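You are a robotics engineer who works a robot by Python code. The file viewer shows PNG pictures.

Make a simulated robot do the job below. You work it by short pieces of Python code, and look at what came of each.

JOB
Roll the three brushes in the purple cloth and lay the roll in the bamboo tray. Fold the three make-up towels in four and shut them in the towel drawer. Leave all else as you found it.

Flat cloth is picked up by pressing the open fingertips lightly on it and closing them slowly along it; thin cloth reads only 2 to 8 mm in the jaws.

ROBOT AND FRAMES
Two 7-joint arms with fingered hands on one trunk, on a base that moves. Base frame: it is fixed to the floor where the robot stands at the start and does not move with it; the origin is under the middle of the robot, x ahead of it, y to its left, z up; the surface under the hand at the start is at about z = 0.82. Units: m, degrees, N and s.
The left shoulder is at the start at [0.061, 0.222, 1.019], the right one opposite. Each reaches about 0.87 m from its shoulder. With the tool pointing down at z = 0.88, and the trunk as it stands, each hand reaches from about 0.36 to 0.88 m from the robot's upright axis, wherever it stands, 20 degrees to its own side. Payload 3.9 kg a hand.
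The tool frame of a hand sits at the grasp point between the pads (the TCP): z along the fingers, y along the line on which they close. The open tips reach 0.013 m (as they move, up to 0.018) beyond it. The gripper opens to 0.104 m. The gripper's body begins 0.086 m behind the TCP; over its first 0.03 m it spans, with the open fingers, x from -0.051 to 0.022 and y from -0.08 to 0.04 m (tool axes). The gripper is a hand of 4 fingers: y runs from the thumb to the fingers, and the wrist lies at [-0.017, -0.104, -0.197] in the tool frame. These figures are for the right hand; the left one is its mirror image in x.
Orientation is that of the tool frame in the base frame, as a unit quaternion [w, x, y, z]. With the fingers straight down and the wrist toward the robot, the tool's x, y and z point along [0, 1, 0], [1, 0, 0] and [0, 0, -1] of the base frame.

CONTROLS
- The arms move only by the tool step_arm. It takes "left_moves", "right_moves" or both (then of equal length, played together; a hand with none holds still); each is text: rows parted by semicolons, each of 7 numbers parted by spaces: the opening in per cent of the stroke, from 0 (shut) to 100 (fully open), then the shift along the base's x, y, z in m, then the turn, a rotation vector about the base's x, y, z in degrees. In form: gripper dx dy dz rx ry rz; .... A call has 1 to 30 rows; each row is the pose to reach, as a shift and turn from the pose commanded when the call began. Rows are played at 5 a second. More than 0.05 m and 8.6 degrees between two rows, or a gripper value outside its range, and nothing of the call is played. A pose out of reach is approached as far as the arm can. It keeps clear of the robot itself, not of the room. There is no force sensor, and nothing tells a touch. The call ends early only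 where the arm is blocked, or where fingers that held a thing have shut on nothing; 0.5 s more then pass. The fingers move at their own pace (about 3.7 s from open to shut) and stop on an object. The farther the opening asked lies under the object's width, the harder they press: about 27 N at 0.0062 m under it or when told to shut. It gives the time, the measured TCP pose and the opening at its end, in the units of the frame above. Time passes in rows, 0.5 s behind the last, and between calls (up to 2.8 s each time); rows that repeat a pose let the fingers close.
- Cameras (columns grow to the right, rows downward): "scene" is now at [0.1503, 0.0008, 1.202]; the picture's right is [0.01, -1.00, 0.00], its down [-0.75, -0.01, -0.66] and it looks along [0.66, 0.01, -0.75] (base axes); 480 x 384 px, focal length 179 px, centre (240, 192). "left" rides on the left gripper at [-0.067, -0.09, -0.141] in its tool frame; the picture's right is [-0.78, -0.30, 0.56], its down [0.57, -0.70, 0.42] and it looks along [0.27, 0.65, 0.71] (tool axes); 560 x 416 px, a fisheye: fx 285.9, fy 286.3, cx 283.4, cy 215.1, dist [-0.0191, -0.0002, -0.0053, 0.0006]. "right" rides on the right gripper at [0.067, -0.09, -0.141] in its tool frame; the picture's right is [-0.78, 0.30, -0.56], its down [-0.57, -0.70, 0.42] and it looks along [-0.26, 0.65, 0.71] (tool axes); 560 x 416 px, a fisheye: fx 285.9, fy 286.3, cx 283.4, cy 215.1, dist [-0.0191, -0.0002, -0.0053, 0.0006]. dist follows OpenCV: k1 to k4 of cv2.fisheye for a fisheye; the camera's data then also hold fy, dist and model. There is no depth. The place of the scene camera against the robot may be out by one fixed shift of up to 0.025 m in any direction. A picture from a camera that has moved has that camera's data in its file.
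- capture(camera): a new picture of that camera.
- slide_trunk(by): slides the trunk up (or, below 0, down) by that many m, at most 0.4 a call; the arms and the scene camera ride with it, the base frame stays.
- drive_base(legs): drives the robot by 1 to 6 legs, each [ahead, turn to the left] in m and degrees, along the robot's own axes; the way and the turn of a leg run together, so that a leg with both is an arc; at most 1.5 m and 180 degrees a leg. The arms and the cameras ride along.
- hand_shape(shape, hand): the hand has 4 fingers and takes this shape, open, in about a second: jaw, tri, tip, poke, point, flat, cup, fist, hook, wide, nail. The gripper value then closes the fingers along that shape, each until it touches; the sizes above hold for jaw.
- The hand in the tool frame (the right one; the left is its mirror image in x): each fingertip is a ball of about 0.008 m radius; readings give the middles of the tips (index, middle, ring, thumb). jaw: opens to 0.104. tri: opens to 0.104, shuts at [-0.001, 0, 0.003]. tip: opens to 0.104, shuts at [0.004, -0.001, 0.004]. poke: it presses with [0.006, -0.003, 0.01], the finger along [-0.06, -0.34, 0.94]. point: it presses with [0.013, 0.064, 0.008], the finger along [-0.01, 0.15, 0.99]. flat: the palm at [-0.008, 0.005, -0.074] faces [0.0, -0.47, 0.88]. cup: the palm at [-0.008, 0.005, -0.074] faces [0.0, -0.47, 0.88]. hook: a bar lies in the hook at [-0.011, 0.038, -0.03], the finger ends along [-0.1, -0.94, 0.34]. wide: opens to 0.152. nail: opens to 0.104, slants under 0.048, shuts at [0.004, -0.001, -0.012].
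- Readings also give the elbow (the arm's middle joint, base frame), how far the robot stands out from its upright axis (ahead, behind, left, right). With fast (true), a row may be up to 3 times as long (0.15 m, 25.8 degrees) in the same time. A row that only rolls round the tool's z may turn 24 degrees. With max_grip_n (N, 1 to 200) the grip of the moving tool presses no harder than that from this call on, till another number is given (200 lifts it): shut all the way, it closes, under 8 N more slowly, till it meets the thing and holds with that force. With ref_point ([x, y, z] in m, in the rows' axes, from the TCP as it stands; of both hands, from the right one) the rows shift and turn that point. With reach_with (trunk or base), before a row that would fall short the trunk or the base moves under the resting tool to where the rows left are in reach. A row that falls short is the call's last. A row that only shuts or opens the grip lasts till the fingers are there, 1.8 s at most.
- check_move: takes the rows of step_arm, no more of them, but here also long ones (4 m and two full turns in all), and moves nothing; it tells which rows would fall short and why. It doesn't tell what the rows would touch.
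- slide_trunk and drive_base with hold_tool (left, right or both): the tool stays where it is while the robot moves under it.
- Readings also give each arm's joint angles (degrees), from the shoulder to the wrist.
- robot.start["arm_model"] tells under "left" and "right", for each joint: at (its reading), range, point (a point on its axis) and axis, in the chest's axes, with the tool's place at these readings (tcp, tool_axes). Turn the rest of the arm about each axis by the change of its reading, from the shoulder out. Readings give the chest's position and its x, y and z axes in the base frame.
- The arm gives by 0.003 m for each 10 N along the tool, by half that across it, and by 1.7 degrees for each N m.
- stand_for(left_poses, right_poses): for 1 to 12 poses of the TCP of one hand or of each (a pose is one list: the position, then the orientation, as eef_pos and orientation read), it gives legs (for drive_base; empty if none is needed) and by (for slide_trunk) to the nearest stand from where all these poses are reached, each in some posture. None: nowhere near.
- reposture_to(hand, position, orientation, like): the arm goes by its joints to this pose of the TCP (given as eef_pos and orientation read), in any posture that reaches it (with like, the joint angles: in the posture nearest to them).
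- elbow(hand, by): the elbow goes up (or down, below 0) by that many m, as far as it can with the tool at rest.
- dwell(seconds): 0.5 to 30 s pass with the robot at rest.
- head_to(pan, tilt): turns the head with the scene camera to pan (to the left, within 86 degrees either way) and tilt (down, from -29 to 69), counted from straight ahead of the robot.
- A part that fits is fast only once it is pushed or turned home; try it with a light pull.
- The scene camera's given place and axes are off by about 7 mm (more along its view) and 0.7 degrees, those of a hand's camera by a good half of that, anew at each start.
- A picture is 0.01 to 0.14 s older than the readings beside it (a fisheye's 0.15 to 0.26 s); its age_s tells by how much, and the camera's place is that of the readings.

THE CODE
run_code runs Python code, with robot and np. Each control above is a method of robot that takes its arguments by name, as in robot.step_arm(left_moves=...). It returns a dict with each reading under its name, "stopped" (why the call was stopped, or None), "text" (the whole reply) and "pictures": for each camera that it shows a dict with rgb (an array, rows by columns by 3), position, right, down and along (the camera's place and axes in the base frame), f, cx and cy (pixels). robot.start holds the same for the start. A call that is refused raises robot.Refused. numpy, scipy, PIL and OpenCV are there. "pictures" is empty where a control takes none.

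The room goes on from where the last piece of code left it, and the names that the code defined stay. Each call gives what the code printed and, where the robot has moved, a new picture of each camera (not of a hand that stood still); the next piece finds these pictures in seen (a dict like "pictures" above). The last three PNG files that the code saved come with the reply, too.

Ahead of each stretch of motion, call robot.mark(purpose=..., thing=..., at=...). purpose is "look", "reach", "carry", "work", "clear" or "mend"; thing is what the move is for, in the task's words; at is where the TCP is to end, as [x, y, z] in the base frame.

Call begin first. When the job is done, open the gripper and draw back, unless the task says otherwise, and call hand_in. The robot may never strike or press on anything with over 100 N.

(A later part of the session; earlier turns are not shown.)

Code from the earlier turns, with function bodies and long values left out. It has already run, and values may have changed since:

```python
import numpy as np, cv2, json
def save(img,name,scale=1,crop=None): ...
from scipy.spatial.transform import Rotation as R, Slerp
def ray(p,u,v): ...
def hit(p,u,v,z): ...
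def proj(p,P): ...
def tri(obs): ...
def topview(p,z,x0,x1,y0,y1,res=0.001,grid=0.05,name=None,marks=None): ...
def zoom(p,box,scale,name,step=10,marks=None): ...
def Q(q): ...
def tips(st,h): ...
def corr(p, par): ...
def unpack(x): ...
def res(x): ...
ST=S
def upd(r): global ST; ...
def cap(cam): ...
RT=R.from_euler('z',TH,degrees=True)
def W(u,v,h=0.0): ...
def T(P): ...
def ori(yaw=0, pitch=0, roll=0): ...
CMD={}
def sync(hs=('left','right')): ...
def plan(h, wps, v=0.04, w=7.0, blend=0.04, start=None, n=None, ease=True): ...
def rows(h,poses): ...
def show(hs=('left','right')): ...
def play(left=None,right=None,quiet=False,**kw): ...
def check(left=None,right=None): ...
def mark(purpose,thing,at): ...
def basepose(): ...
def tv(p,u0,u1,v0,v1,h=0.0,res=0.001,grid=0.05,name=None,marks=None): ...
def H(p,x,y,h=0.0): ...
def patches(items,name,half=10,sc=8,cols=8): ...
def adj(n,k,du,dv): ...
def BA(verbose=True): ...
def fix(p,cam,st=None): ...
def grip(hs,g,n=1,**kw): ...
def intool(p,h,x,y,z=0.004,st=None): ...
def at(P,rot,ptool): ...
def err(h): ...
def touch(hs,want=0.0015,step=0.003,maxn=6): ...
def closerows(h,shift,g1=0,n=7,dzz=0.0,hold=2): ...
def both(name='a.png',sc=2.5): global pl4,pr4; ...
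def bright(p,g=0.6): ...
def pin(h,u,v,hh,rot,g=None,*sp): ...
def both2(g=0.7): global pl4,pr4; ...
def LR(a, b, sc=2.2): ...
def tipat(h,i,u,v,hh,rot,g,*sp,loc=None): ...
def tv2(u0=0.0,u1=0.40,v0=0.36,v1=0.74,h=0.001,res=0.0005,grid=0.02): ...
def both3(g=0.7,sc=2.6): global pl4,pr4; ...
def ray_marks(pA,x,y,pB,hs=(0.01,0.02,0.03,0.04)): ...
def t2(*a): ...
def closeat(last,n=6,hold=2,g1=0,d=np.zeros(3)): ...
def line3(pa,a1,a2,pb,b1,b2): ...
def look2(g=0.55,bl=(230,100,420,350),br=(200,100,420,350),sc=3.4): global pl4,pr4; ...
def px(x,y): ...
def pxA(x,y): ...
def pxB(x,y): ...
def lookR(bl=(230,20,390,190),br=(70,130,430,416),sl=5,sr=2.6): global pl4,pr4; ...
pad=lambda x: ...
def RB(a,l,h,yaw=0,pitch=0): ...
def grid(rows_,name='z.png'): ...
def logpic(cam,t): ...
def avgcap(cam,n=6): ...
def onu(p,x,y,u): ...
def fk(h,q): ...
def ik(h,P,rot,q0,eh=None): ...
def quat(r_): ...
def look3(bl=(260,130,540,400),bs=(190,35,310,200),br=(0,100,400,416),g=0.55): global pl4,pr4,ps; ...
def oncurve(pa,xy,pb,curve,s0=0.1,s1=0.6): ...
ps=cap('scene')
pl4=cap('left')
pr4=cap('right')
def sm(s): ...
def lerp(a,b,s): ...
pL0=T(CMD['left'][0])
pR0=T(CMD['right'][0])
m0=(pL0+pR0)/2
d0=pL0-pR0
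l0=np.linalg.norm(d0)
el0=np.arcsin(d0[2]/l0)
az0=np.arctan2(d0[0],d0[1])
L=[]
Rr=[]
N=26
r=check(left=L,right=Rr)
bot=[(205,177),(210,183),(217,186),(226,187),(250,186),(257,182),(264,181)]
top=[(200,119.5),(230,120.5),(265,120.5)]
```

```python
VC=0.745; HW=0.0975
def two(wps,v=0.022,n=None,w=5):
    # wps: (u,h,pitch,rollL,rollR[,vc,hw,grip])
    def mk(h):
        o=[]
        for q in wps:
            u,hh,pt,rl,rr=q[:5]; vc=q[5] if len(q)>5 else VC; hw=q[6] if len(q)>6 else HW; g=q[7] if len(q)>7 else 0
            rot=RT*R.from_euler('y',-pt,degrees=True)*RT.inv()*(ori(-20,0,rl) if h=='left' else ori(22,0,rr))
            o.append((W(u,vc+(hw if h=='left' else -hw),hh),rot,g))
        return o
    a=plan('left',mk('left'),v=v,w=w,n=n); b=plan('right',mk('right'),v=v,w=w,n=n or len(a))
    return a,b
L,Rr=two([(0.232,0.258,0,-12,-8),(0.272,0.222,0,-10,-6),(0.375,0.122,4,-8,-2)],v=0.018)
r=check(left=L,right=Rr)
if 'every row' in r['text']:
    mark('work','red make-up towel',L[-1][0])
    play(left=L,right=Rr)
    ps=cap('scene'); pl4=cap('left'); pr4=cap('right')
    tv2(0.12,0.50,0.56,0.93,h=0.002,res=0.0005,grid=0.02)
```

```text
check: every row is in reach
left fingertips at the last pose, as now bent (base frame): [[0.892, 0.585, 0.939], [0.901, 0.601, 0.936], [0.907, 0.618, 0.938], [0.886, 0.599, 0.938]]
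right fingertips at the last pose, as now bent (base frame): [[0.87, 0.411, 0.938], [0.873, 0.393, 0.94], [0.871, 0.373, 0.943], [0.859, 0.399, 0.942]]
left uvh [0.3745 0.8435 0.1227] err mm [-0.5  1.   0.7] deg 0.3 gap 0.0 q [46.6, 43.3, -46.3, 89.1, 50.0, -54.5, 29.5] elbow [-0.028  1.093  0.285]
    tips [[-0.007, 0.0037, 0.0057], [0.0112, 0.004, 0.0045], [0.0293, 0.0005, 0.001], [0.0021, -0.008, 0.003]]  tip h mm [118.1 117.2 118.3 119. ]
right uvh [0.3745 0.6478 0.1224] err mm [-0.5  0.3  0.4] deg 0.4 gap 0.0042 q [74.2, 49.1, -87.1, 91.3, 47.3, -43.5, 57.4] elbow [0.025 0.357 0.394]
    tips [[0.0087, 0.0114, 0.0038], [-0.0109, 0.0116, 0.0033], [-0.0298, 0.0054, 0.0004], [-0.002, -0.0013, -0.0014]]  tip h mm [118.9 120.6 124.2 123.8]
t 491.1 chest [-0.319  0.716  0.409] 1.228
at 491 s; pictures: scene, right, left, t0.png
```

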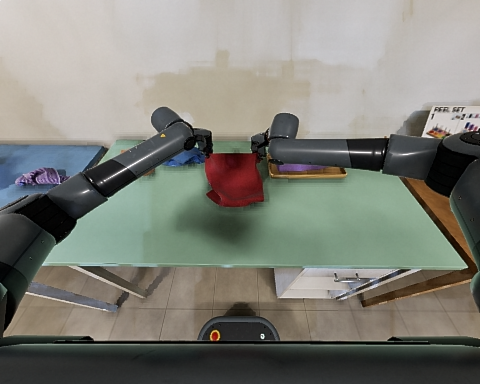

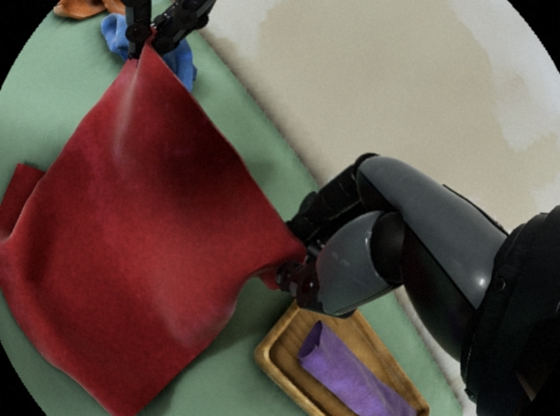

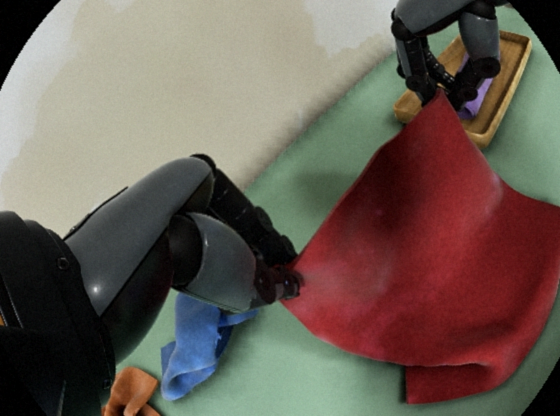

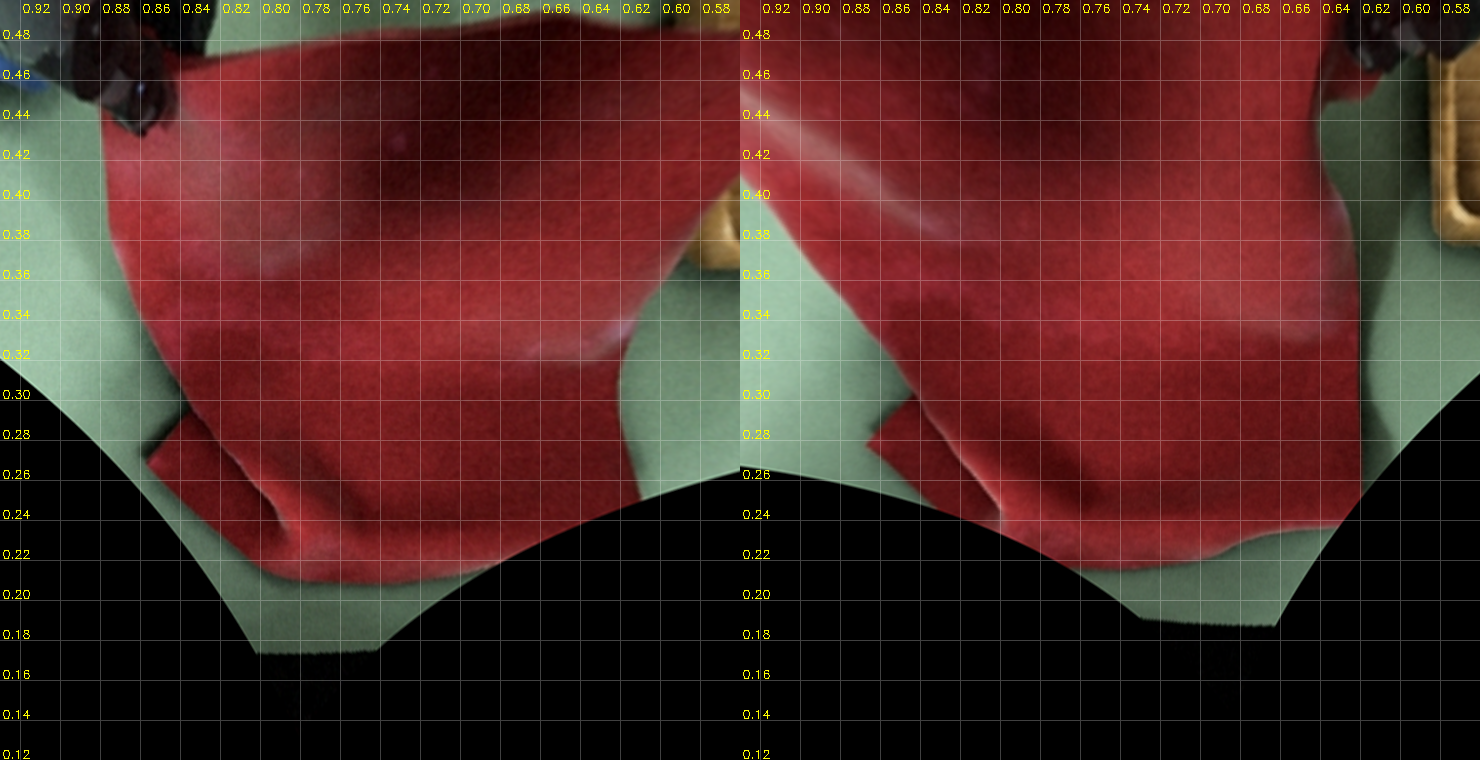

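```python
pl4=cap('left'); pr4=cap('right'); ps=cap('scene')
a=zoom(bright(pl4,0.5),(300,280,560,416),4.5,None,20); b=zoom(bright(pr4,0.5),(0,100,160,330),3.2,None,20); c=zoom(bright(ps,0.5),(190,140,280,215),9,None,10)
grid([[a],[b,c]],'z.png')
```

```text
at 491 s; pictures: z.png
```

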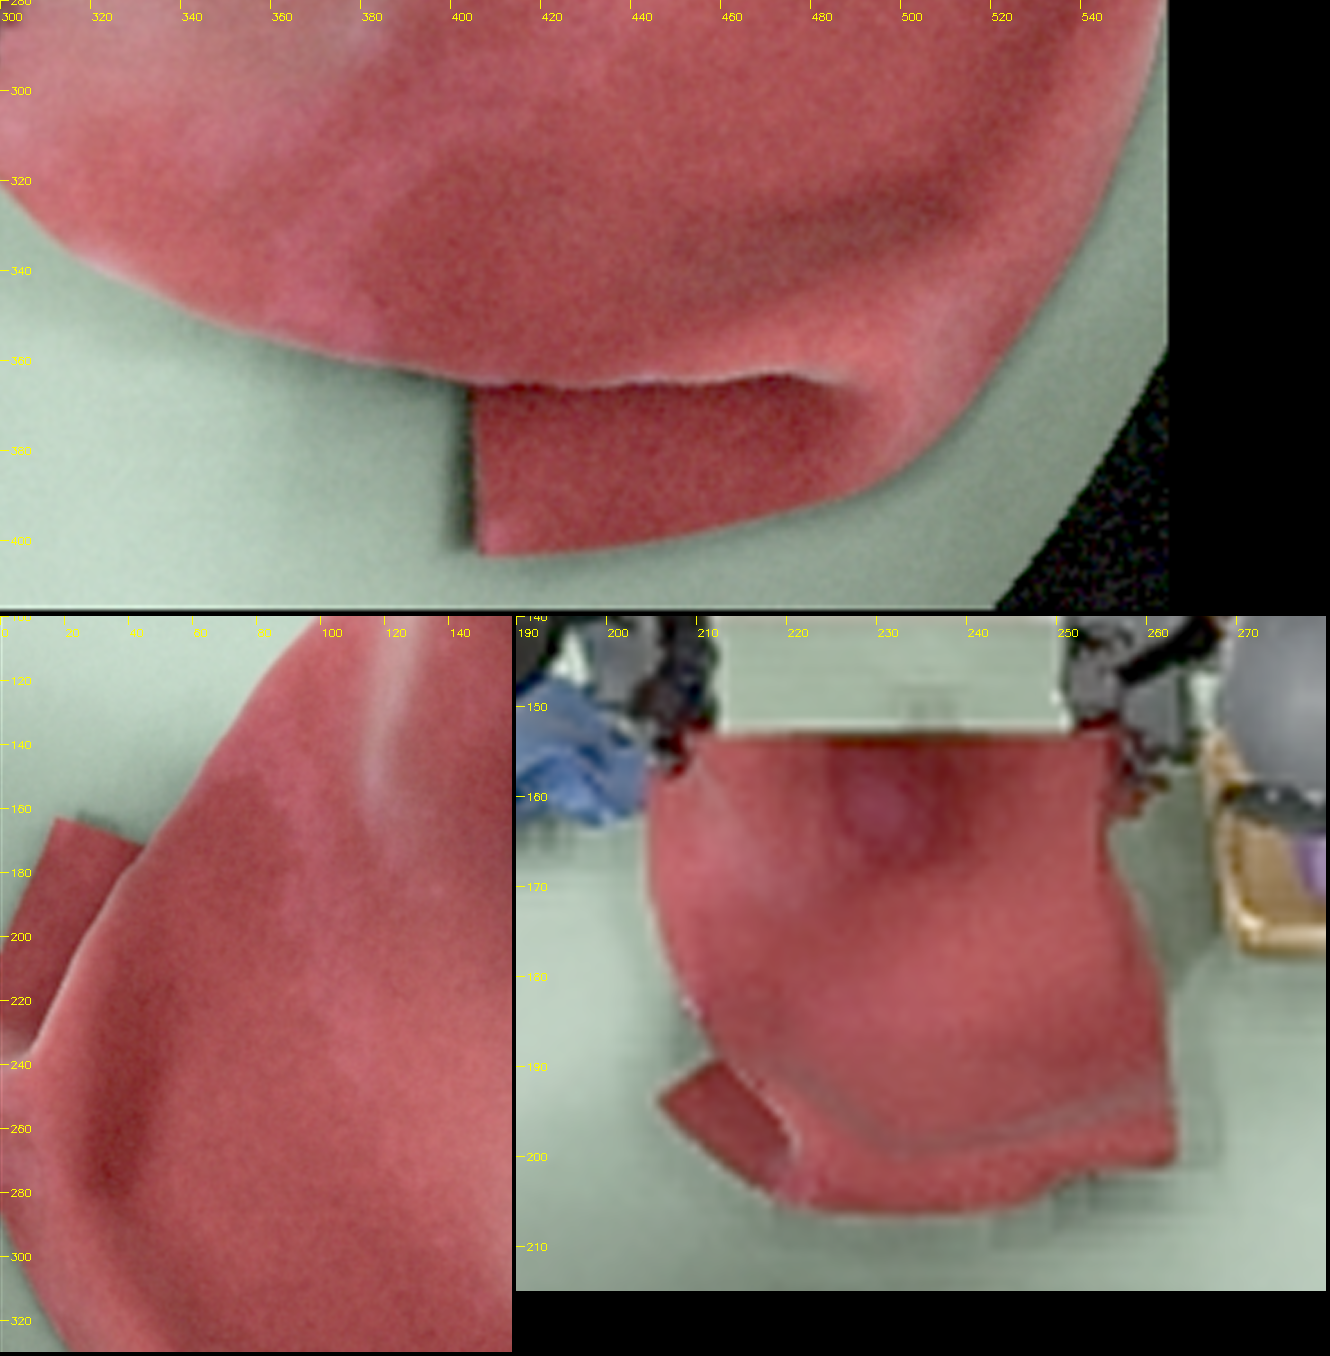

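```python
L,Rr=two([(0.355,0.208,2,-10,-5)],v=0.02)
mark('mend','red make-up towel',L[-1][0])
play(left=L,right=Rr)
pl4=cap('left'); pr4=cap('right'); ps=cap('scene')
a=tv(pl4,0.2,0.42,0.56,0.93,h=0.002,res=0.0005,grid=0.02); b=tv(pr4,0.2,0.42,0.56,0.93,h=0.002,res=0.0005,grid=0.02); c=zoom(bright(ps,0.5),(190,120,280,215),7,None,10)
grid([[a,b],[c]],'z.png')
```

```text
left uvh [0.3545 0.8432 0.2092] err mm [-0.5  0.7  1.2] deg 0.4 gap 0.0 q [51.0, 48.8, -41.5, 97.1, 58.7, -64.6, 31.6] elbow [-0.024  1.11   0.319]
    tips [[-0.007, 0.0037, 0.0057], [0.0112, 0.004, 0.0045], [0.0293, 0.0005, 0.001], [0.0021, -0.008, 0.003]]  tip h mm [204.8 203.1 203.7 205.6]
right uvh [0.3554 0.648  0.2082] err mm [0.4 0.5 0.2] deg 0.5 gap 0.0042 q [82.9, 54.7, -85.2, 100.2, 56.5, -53.2, 54.6] elbow [0.02  0.347 0.446]
    tips [[0.0087, 0.0114, 0.0038], [-0.0109, 0.0116, 0.0033], [-0.0298, 0.0054, 0.0004], [-0.002, -0.0013, -0.0014]]  tip h mm [204.  206.5 211.1 209.7]
t 493.1 chest [-0.319  0.716  0.41 ] 1.2291
at 493 s; pictures: scene, right, left, z.png
```

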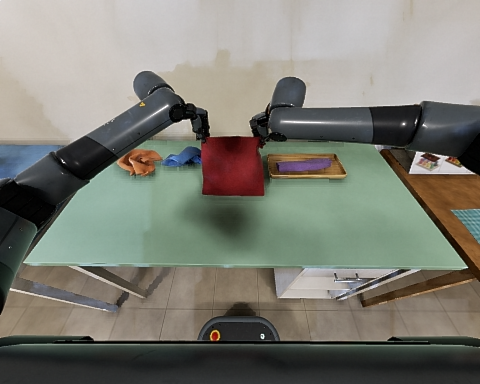

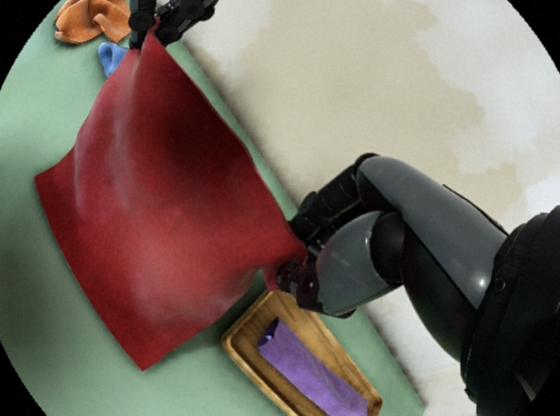

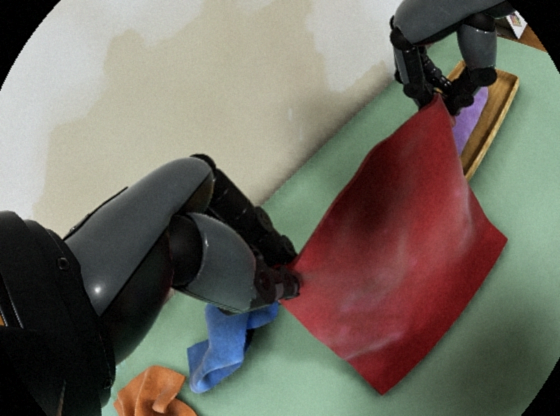

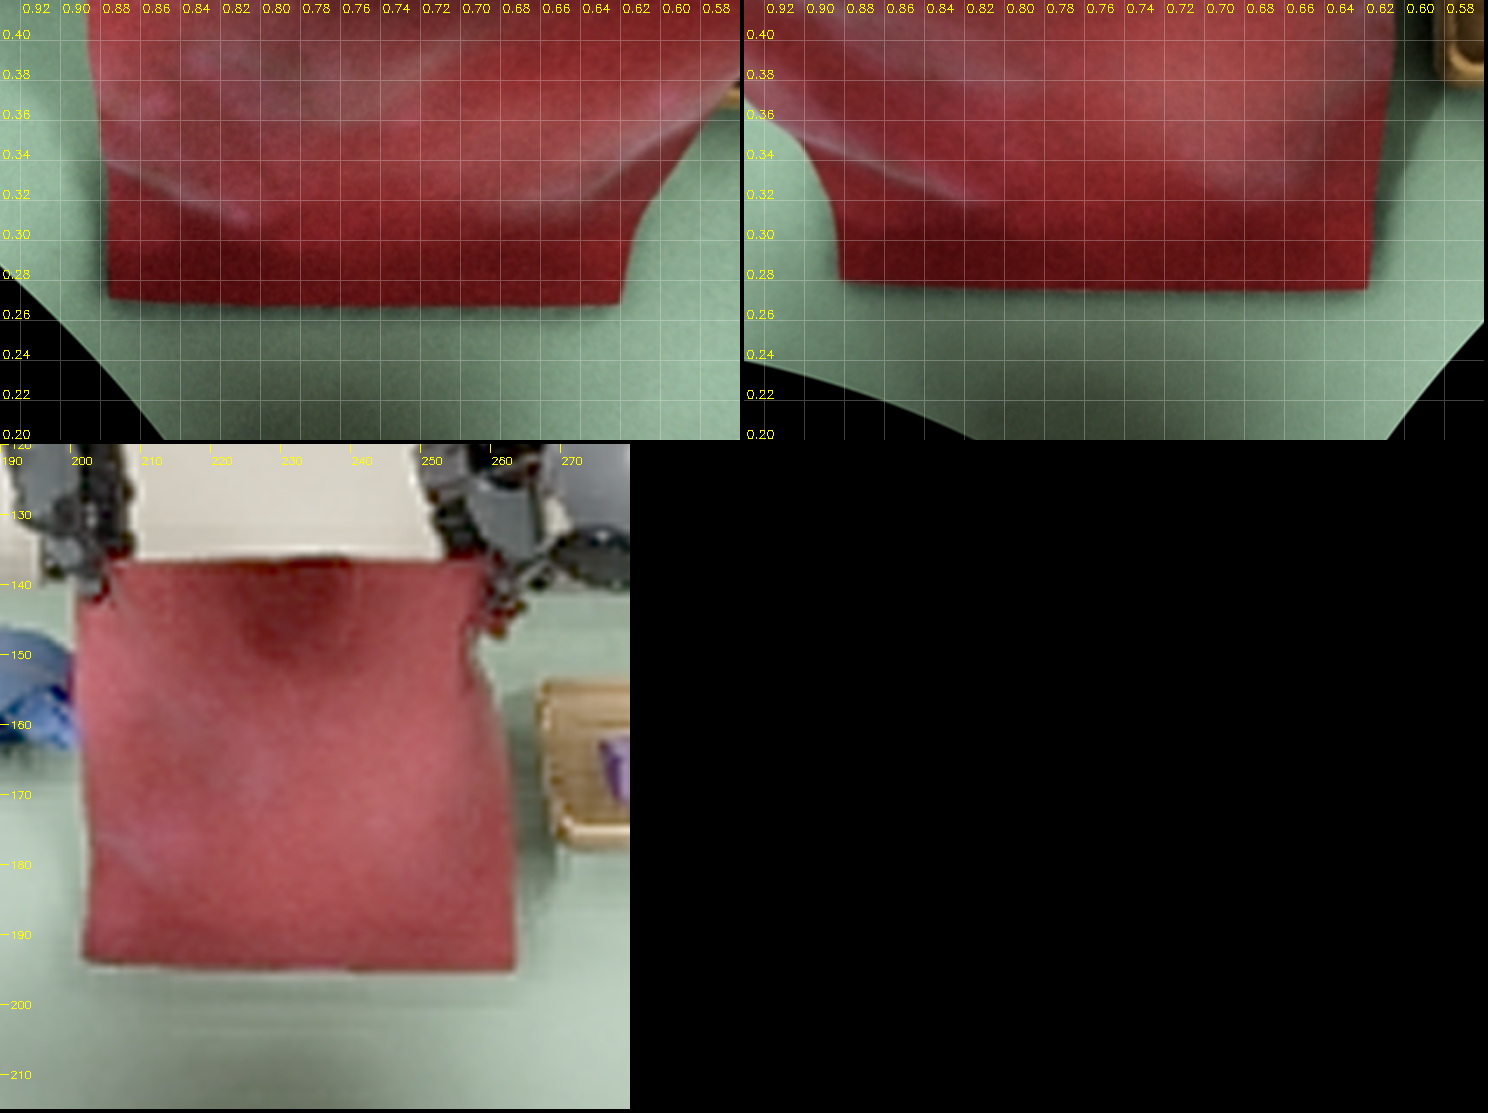

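```python
VC=0.7495; HW=0.104
L,Rr=two([(0.405,0.135,6,-8,-2),(0.385,0.105,16,-6,0),(0.335,0.078,28,-4,0),(0.292,0.042,38,-2,0)],v=0.018)
r=check(left=L,right=Rr)
if 'every row' in r['text']:
    mark('work','red make-up towel',L[-1][0])
    play(left=L,right=Rr)
    ps=cap('scene'); pl4=cap('left'); pr4=cap('right')
    a=zoom(bright(pl4,0.5),(200,80,520,400),2.5,None,20); b=zoom(bright(pr4,0.5),(50,80,370,400),2.5,None,20); c=zoom(bright(ps,0.5),(180,145,290,215),8,None,10)
    grid([[a,b],[c]],'z.png')
```

```text
check: every row is in reach
left fingertips at the last pose, as now bent (base frame): [[0.815, 0.61, 0.859], [0.823, 0.626, 0.862], [0.826, 0.643, 0.867], [0.809, 0.624, 0.855]]
right fingertips at the last pose, as now bent (base frame): [[0.789, 0.423, 0.863], [0.79, 0.405, 0.868], [0.786, 0.385, 0.871], [0.777, 0.411, 0.862]]
left uvh [0.2917 0.8542 0.0426] err mm [-0.3  0.7  0.6] deg 0.4 gap 0.0 q [2.8, 27.4, -32.6, 98.0, -31.8, -22.5, 48.6] elbow [-0.212  1.058  0.146]
    tips [[-0.007, 0.0037, 0.0057], [0.0112, 0.004, 0.0045], [0.0293, 0.0005, 0.001], [0.0016, -0.0075, 0.0034]]  tip h mm [38.9 43.4 47.6 35.9]
right uvh [0.2914 0.6457 0.0425] err mm [-0.6  0.2  0.5] deg 0.5 gap 0.0042 q [38.2, 49.1, -78.7, 96.7, -40.2, -47.1, 98.7] elbow [-0.067  0.314  0.259]
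    tips [[0.0087, 0.0114, 0.0038], [-0.0109, 0.0116, 0.0033], [-0.0298, 0.0054, 0.0004], [-0.0023, -0.0003, -0.0001]]  tip h mm [44.1 49.1 52.1 42.9]
t 496.9 chest [-0.319  0.715  0.409] 1.228
at 497 s; pictures: scene, right, left, z.png
```

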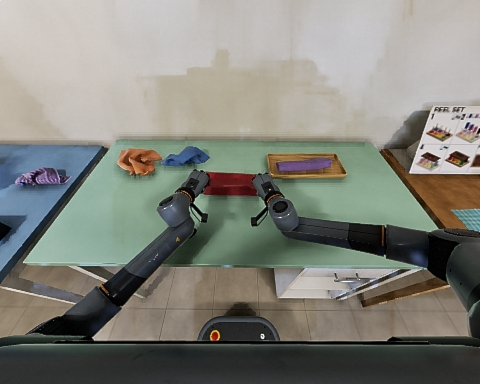

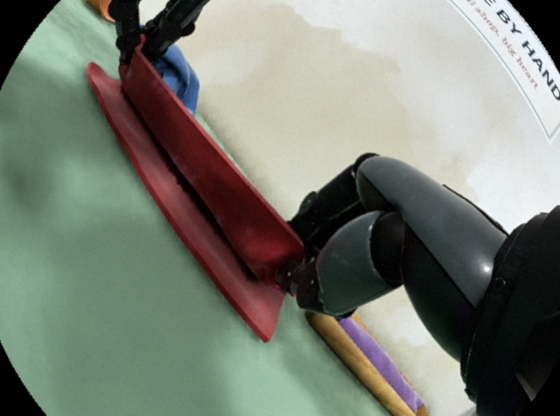

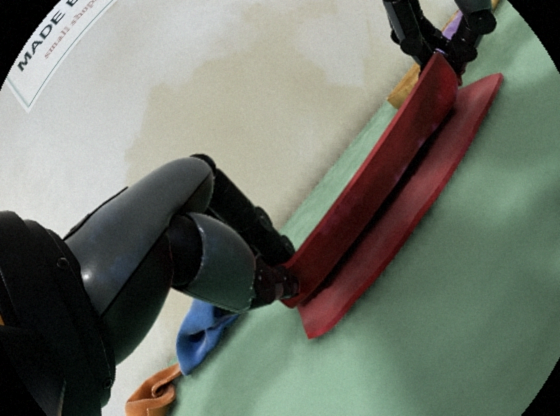

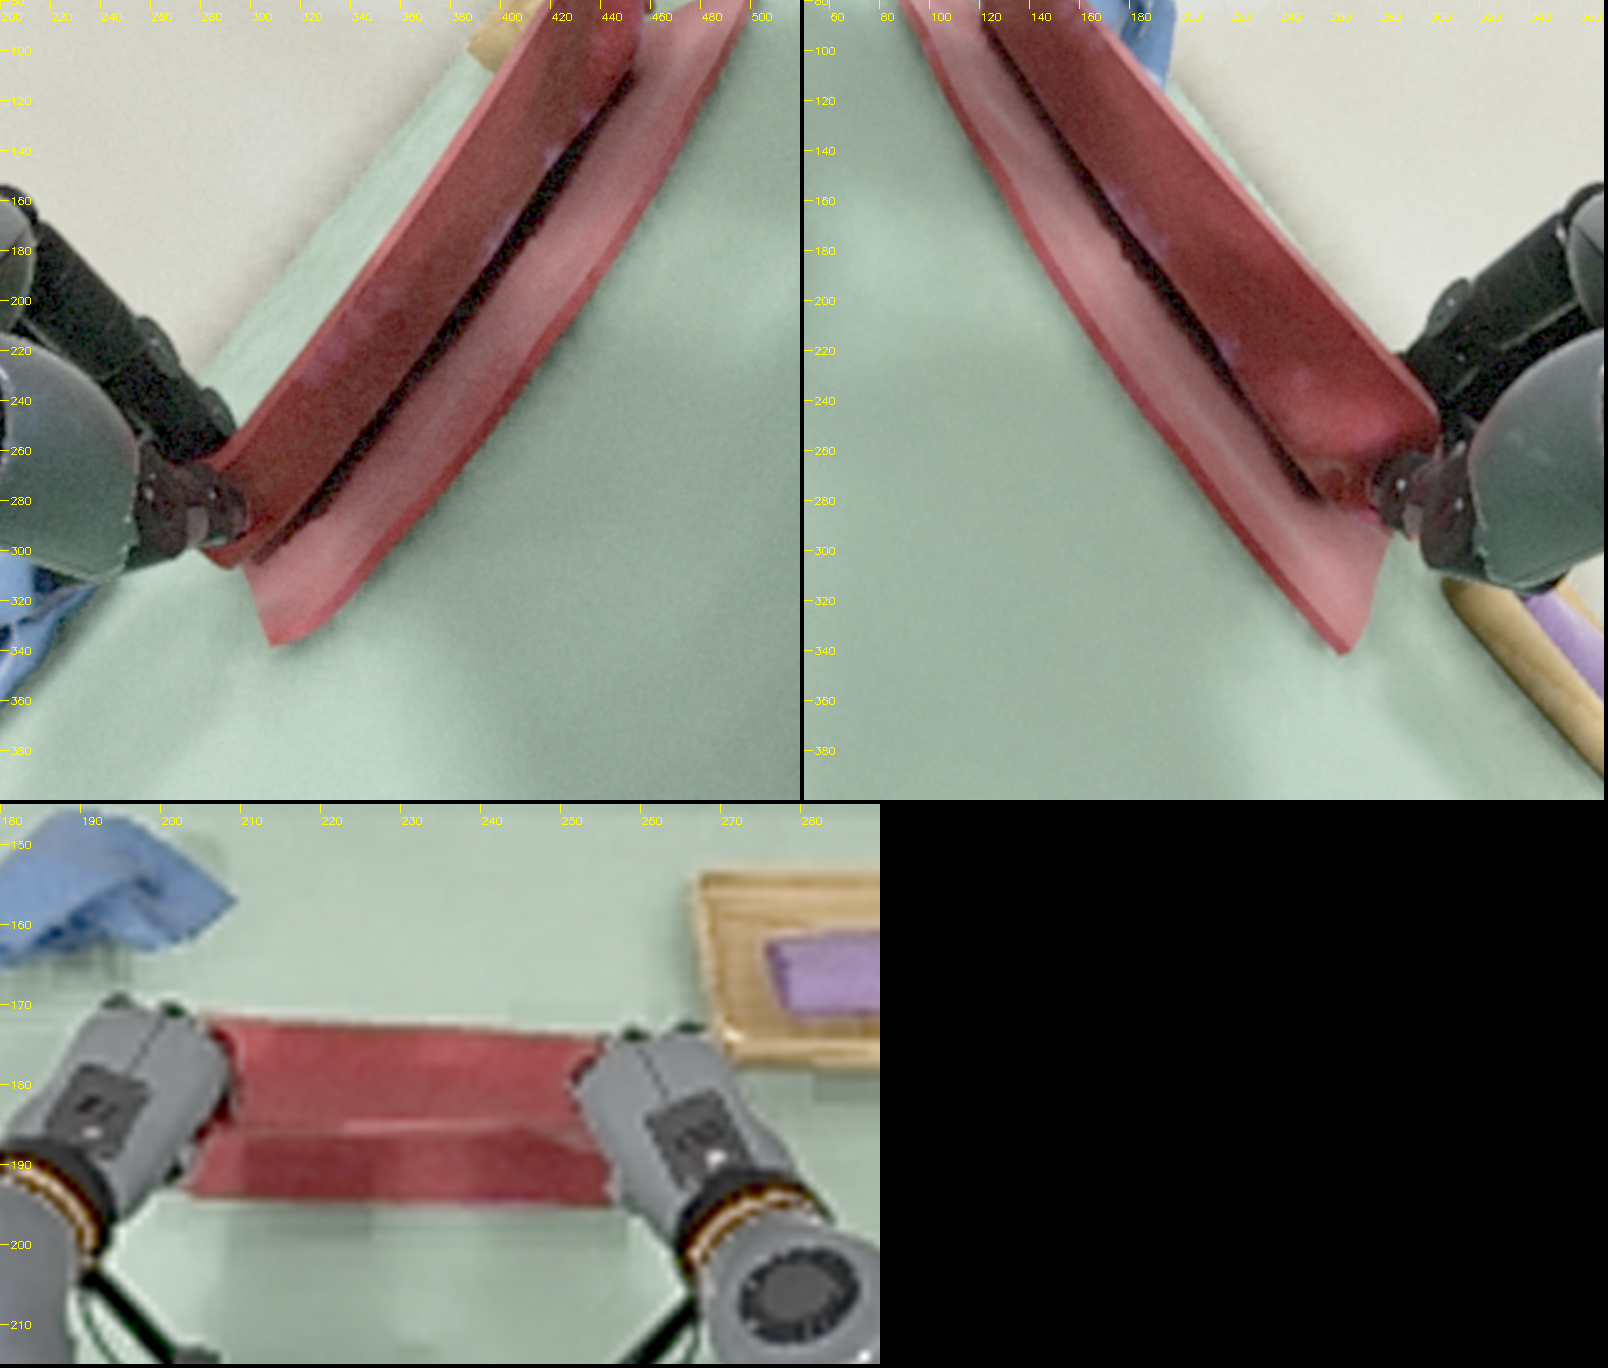

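```python
for xy in [(207,171.3),(230,172.5),(253,174)]: print('fold',[H(ps,*xy,h).round(3) for h in (0.01,0.02)])
for xy in [(206,193.5),(230,194.5),(255,195)]: print('edge',H(ps,*xy,0.003).round(3))
top=[(209,186),(230,185.5),(245,185.5),(254,189)]
for xy in [(300,245),(330,205),(370,152),(405,98)]: print('top',*[np.round(x,3) for x in oncurve(pl4,xy,ps,top)])
for xy in [(320,288),(380,212),(440,122)]: print('contact',H(pl4,*xy,0.004).round(3))
for xy in [(250,277),(200,212),(140,115)]: print('contact',H(pr4,*xy,0.004).round(3))
print(H(pl4,308,337,0.004),H(pr4,266,340,0.003))
```

```text
fold [array([0.4  , 0.869, 0.01 ]), array([0.389, 0.867, 0.02 ])]
fold [array([0.394, 0.765, 0.01 ]), array([0.384, 0.764, 0.02 ])]
fold [array([0.387, 0.661, 0.01 ]), array([0.377, 0.662, 0.02 ])]
edge [0.276 0.858 0.003]
edge [0.273 0.759 0.003]
edge [0.272 0.656 0.003]
top [0.277 0.832 0.049] 0.127
top [0.277 0.803 0.051] 0.209
top [0.279 0.761 0.052] 0.081
top [0.276 0.717 0.056] 0.046
contact [0.319 0.85  0.004]
contact [0.323 0.775 0.004]
contact [0.331 0.669 0.004]
contact [0.34  0.652 0.004]
contact [0.339 0.719 0.004]
contact [0.351 0.837 0.004]
[0.279  0.8754 0.004 ] [0.2882 0.6159 0.003 ]
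at 497 s; pictures: none, as the robot has not moved
```

```python
def rot2(h,pt,rl): return RT*R.from_euler('y',-pt,degrees=True)*RT.inv()*(ori(-20,0,rl) if h=='left' else ori(22,0,rl))
vl,vr=VC+HW,VC-HW
L=plan('left',[(W(0.345,vl,0.082),rot2('left',30,-3),0),(W(0.385,vl,0.105),rot2('left',24,-3),0),(W(0.35,vl,0.072),rot2('left',32,-2),0),(W(0.306,vl,0.038),rot2('left',40,-2),0)],v=0.016)
Rr=plan('right',[(W(0.355,vr,0.078),rot2('right',30,0),0),(W(0.405,vr,0.095),rot2('right',24,0),0),(W(0.372,vr,0.066),rot2('right',32,0),0),(W(0.328,vr,0.038),rot2('right',40,0),0)],v=0.016,n=len(L))
mark('mend','red make-up towel',L[-1][0])
play(left=L,right=Rr)
ps=cap('scene'); pl4=cap('left'); pr4=cap('right')
a=zoom(bright(pl4,0.5),(200,80,520,400),2.5,None,20); b=zoom(bright(pr4,0.5),(50,80,370,400),2.5,None,20); c=zoom(bright(ps,0.5),(180,155,290,205),14,None,5)
grid([[a,b],[c]],'z.png')
```

```text
left uvh [0.3056 0.854  0.039 ] err mm [-0.4  0.5  1. ] deg 0.3 gap 0.0 q [3.7, 24.5, -30.6, 93.5, -36.2, -18.4, 50.5] elbow [-0.206  1.045  0.142]
    tips [[-0.007, 0.0037, 0.0057], [0.0112, 0.004, 0.0045], [0.0293, 0.0005, 0.001], [0.0016, -0.0075, 0.0034]]  tip h mm [35.4 40.1 44.2 32.2]
right uvh [0.3278 0.6461 0.0376] err mm [-0.2  0.6 -0.4] deg 0.4 gap 0.0042 q [38.1, 44.5, -74.9, 87.7, -43.6, -42.0, 100.1] elbow [-0.061  0.333  0.246]
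    tips [[0.0087, 0.0114, 0.0038], [-0.0109, 0.0116, 0.0033], [-0.0298, 0.0054, 0.0004], [-0.0023, -0.0003, -0.0001]]  tip h mm [39.4 44.6 47.7 38.1]
t 500.7 chest [-0.319  0.716  0.409] 1.2281
at 501 s; pictures: scene, right, left, z.png
```

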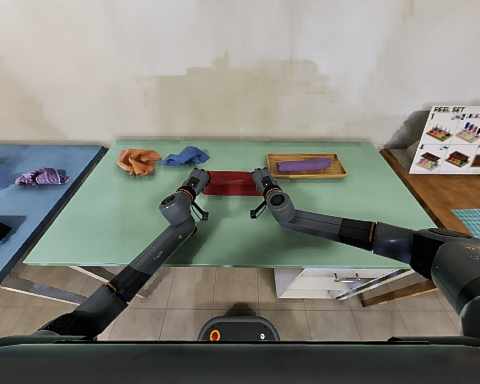

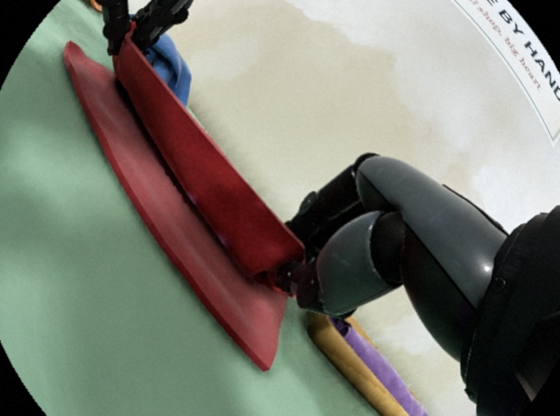

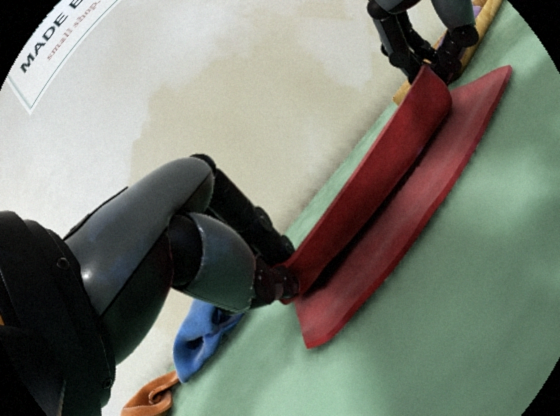

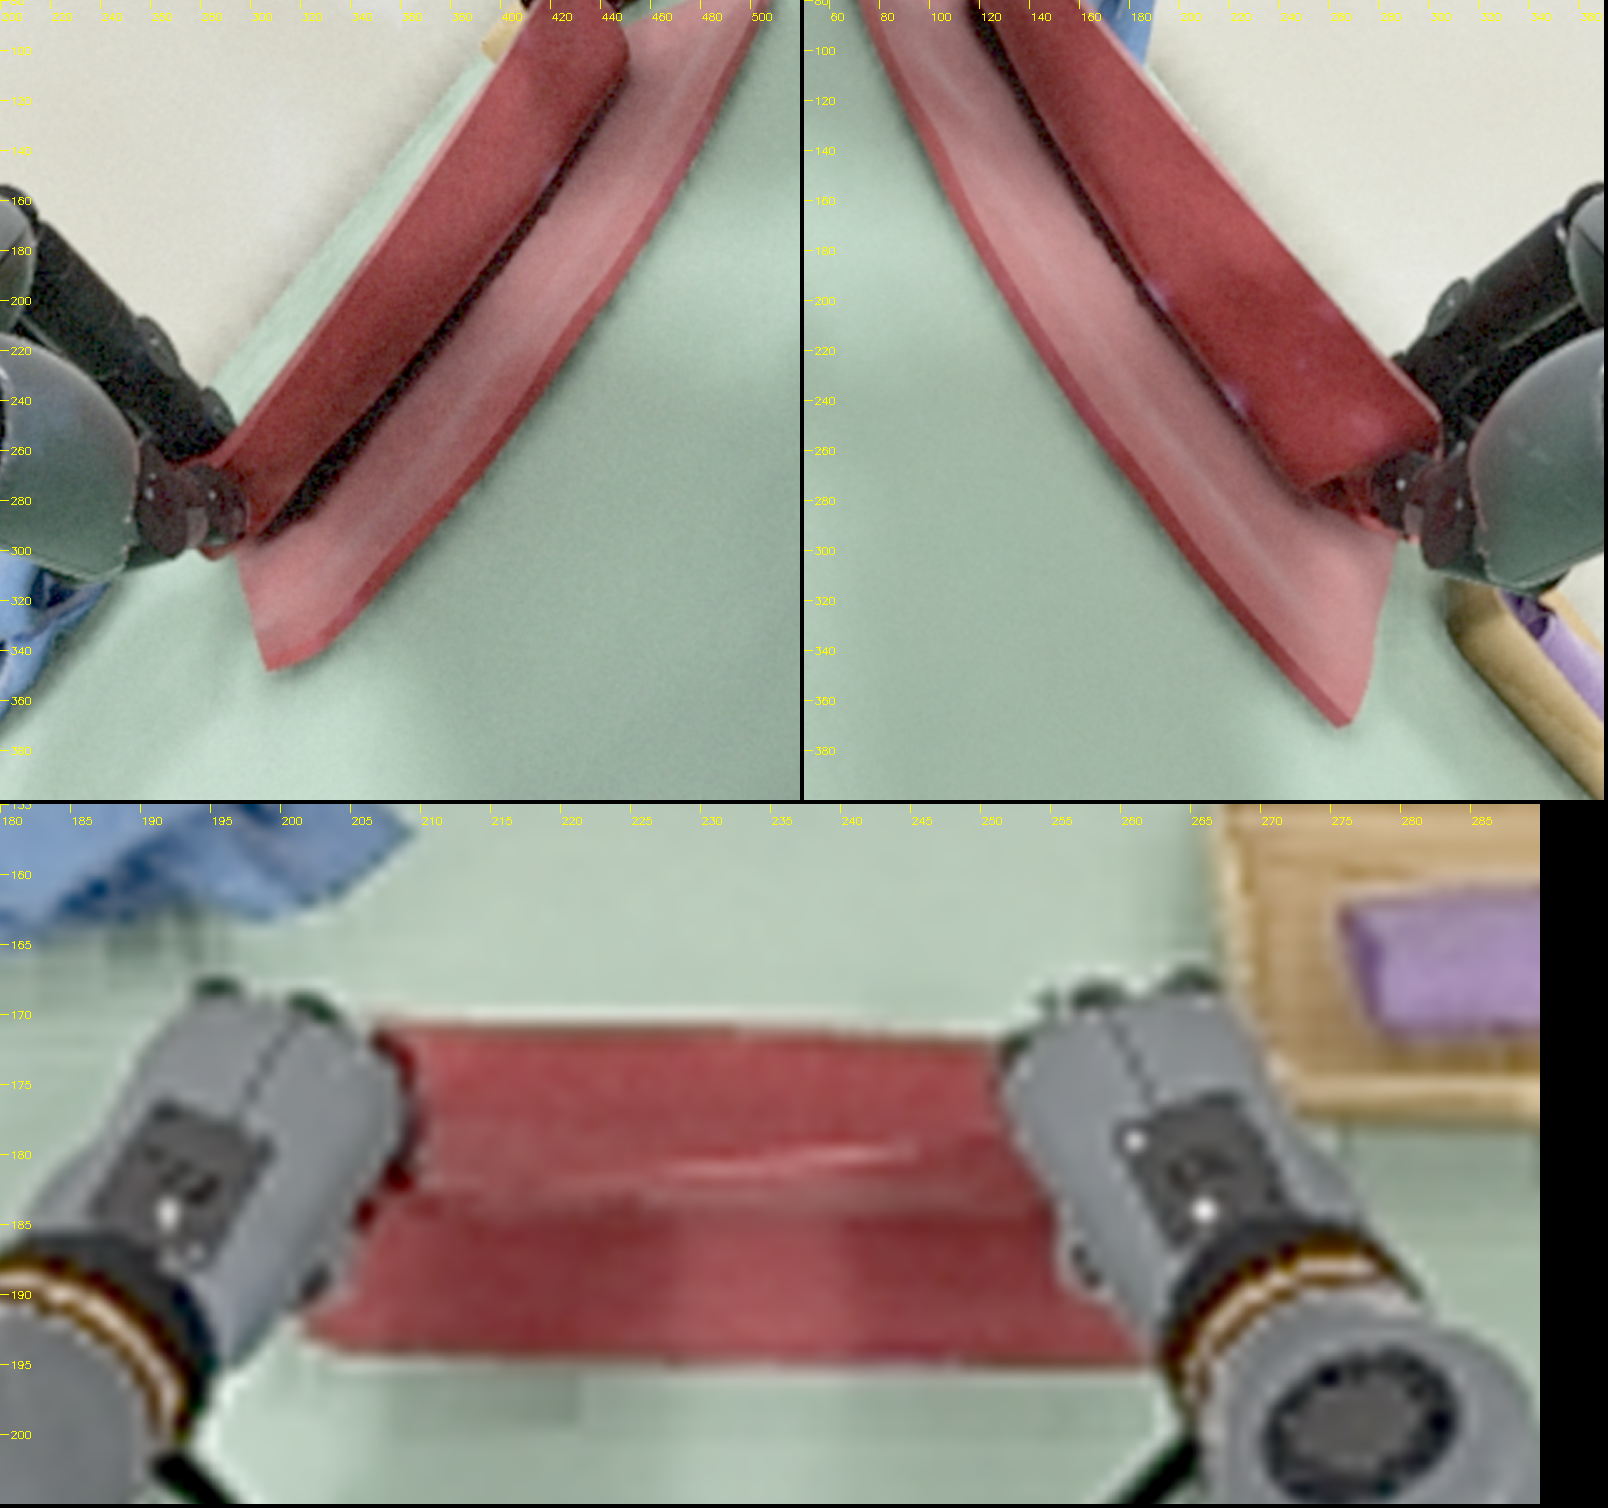

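```python
L=plan('left',[(W(0.299,vl,0.032),rot2('left',42,-2),0),(W(0.290,vl+0.003,0.033),None,22,0.006),(W(0.245,vl+0.012,0.05),None,28,0.02),(W(0.20,vl+0.04,0.14),rot2('left',22,0),40,0.035)],v=0.012)
Rr=plan('right',[(W(0.312,vr,0.034),rot2('right',42,0),0),(W(0.298,vr-0.003,0.035),None,22,0.006),(W(0.245,vr-0.012,0.052),None,28,0.02),(W(0.20,vr-0.04,0.14),rot2('right',22,0),40,0.035)],v=0.012,n=len(L))
r=check(left=L,right=Rr)
if 'every row' in r['text']:
    mark('clear','red make-up towel',L[-1][0])
    play(left=L,right=Rr)
    ps=cap('scene'); pl4=cap('left'); pr4=cap('right')
    a=tv(bright(pl4,0.7),0.22,0.45,0.57,0.93,h=0.006,res=0.0005,grid=0.02); b=tv(bright(pr4,0.7),0.22,0.45,0.57,0.93,h=0.006,res=0.0005,grid=0.02); c=zoom(bright(ps,0.5),(180,155,290,205),12,None,5)
    grid([[a,b],[c]],'z.png')
```

```text
check: every row is in reach
left fingertips at the last pose, as now bent (base frame): [[0.73, 0.665, 0.956], [0.738, 0.681, 0.958], [0.743, 0.698, 0.963], [0.724, 0.678, 0.955]]
right fingertips at the last pose, as now bent (base frame): [[0.691, 0.399, 0.959], [0.693, 0.38, 0.962], [0.69, 0.361, 0.965], [0.68, 0.387, 0.96]]
left uvh [0.1993 0.8944 0.1406] err mm [-0.7  0.9  0.6] deg 0.2 gap 0.0407 q [2.7, 58.6, -32.7, 134.2, 4.6, -51.2, 45.1] elbow [-0.216  1.177  0.246]
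    tips [[-0.009, 0.0277, 0.0026], [0.0103, 0.0276, 0.0038], [0.0318, 0.0281, 0.0008], [0.0002, -0.0292, 0.0035]]  tip h mm [146.8 148.1 153.9 127.1]
right uvh [0.1997 0.6056 0.1404] err mm [-0.3  0.1  0.4] deg 0.5 gap 0.0399 q [40.3, 73.2, -73.5, 133.8, -4.9, -54.3, 79.7] elbow [-0.106  0.242  0.35 ]
    tips [[0.0093, 0.0279, 0.0042], [-0.0115, 0.0289, 0.0038], [-0.0329, 0.0285, 0.0001], [0.0002, -0.0289, 0.003]]  tip h mm [145.1 148.7 154.9 127.3]
t 503.1 chest [-0.319  0.715  0.409] 1.2282
at 503 s; pictures: scene, right, left, z.png
```

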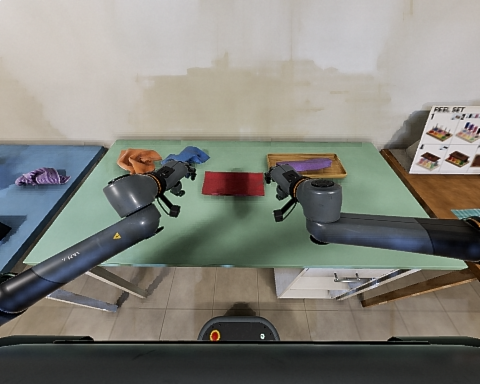

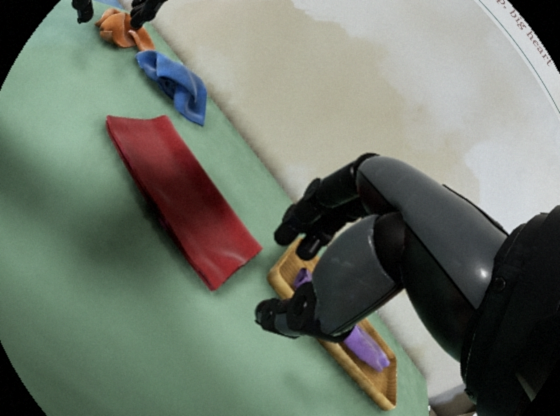

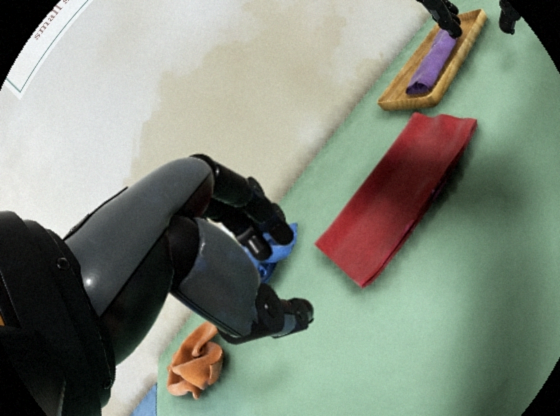

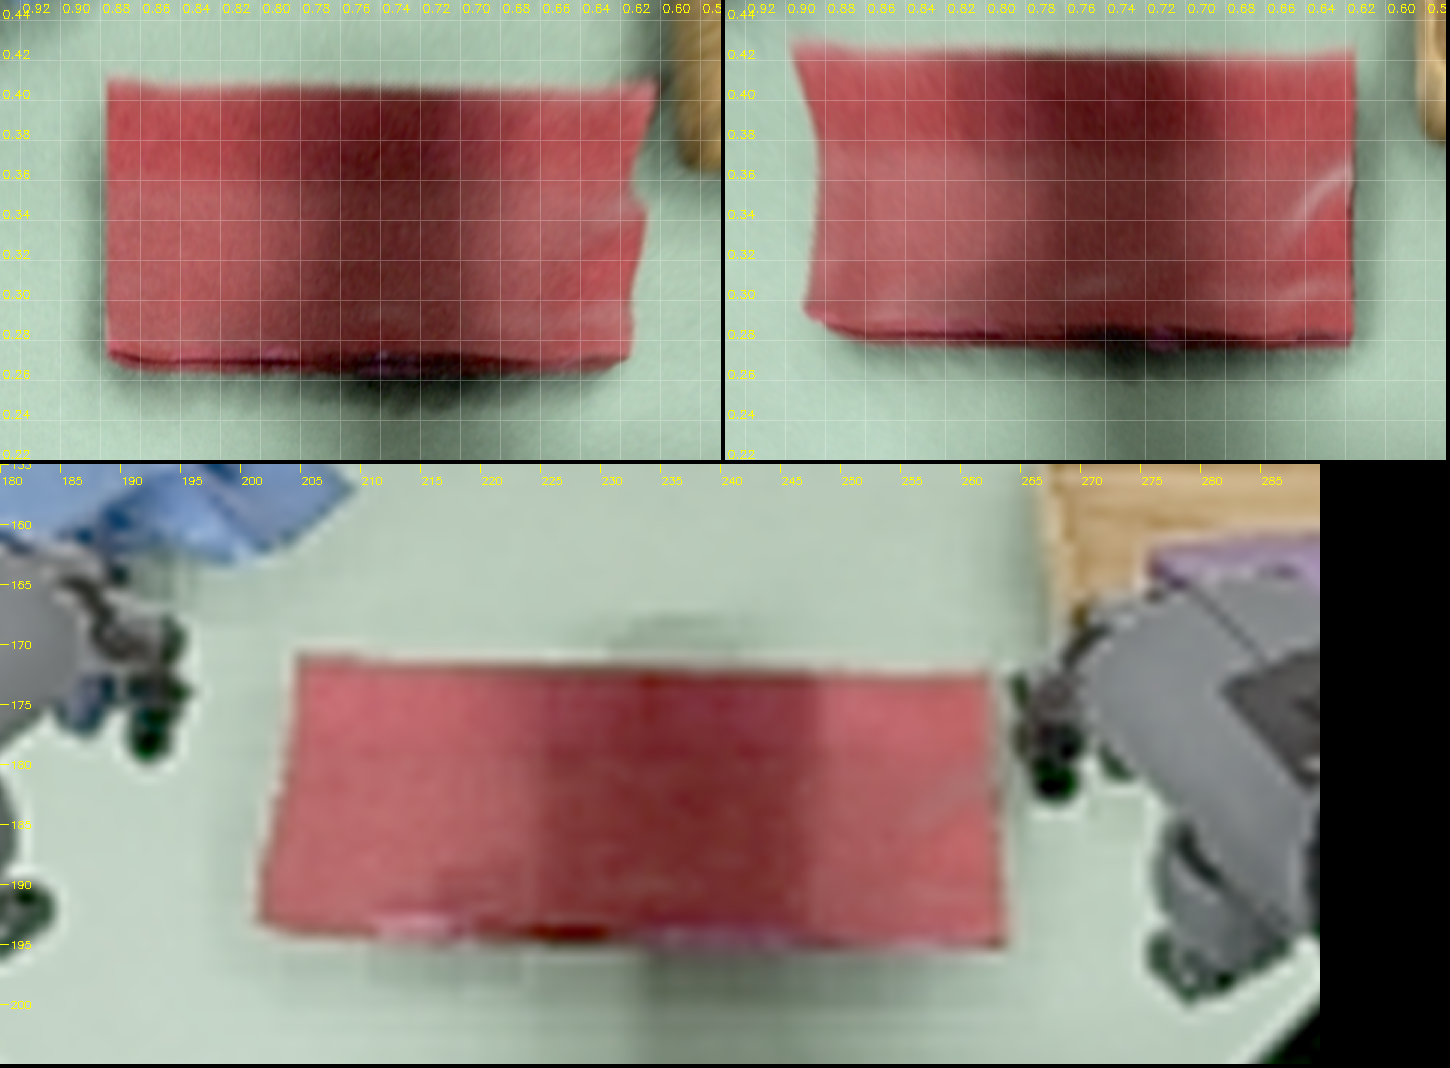

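```python
zoom(bright(ps,0.7),(265,255,425,310),9,'z.png',10)
q0=np.array(ST['right_joint angles'])
for pt in (35,50):
  for u in (0.008,-0.15,-0.28):
    q,a,b,e=ik('right',W(u,0.267,-0.229),ori(0,pt,0),np.array([0,40,-20,70,0,-60,40.])); print(pt,u,q.round(0),round(a,4),round(b,1),e.round(3))
for pt in (35,45,55):
    Rr=plan('right',[(W(-0.07,0.40,0.12),ori(5,25,0),30),(W(-0.09,0.29,-0.05),ori(0,pt,0),30),(W(-0.05,0.267,-0.19),ori(0,pt,0),30),(W(0.008,0.267,-0.229),None,30),(W(-0.28,0.267,-0.229),None,30)],v=0.045)
    print(len(Rr)); r=check(right=Rr)
```

```text
35 0.008 [-23.  25. -11.  55.  10.  42.  15.] 0.0 0.0 [-0.342  0.381  0.157]
35 -0.15 [-37.  25. -12.  52.  10.  58.  14.] 0.0 0.0 [-0.408  0.39   0.186]
35 -0.28 [-36.  24. -21.  29.  18.  81.  13.] 0.0 0.0 [-0.404  0.397  0.18 ]
50 0.008 [ -4.  25. -46.  21.  48.  77.  10.] 0.0 0.0 [-0.249  0.39   0.137]
50 -0.15 [-13.  49. -84.  43. -90. -85. 171.] 0.0096 19.2 [-0.307  0.297  0.202]
50 -0.28 [-23.  45. -87.  37. -90. -92. 171.] 0.0135 24.5 [-0.356  0.314  0.205]
25
check: right hand would fall short: row 4, 5, 6, 7, 8, 14, 15, 16, 17, 18, 19, 20, 21, 22, 23, 24, 25 (row 4: joint 3, 4 at its end (1 is at the shoulder); short by 0.031 m and 2.0 degrees; another posture of the arm reaches the last pose; with reach_with the robot looks for a place from which the rows are in reach)
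right fingertips at the last pose, as now bent (base frame): [[0.177, 0.139, 0.603], [0.175, 0.119, 0.604], [0.169, 0.099, 0.607], [0.129, 0.138, 0.571]]
25
check: right hand would fall short: row 4, 5, 6, 7, 8, 13, 14, 15, 16, 17, 18, 19, 20, 21, 22, 23, 24, 25 (row 4: joint 3, 4 at its end (1 is at the shoulder); short by 0.031 m and 2.0 degrees; the last pose is in reach with the trunk moved by -0.1 m; with reach_with the robot looks for a place from which the rows are in reach)
right fingertips at the last pose, as now bent (base frame): [[0.175, 0.14, 0.607], [0.172, 0.12, 0.608], [0.165, 0.1, 0.611], [0.133, 0.138, 0.568]]
25
check: right hand would fall short: row 4, 5, 6, 7, 8, 13, 14, 15, 16, 17, 18, 19, 20, 21, 22, 23, 24, 25 (row 4: joint 3, 4 at its end (1 is at the shoulder); short by 0.031 m and 2.0 degrees; the last pose is in reach with the trunk moved by -0.15 m; with reach_with the robot looks for a place from which the rows are in reach)
right fingertips at the last pose, as now bent (base frame): [[0.171, 0.14, 0.611], [0.169, 0.12, 0.612], [0.162, 0.1, 0.614], [0.137, 0.137, 0.565]]
at 503 s; pictures: scene, z.png
```

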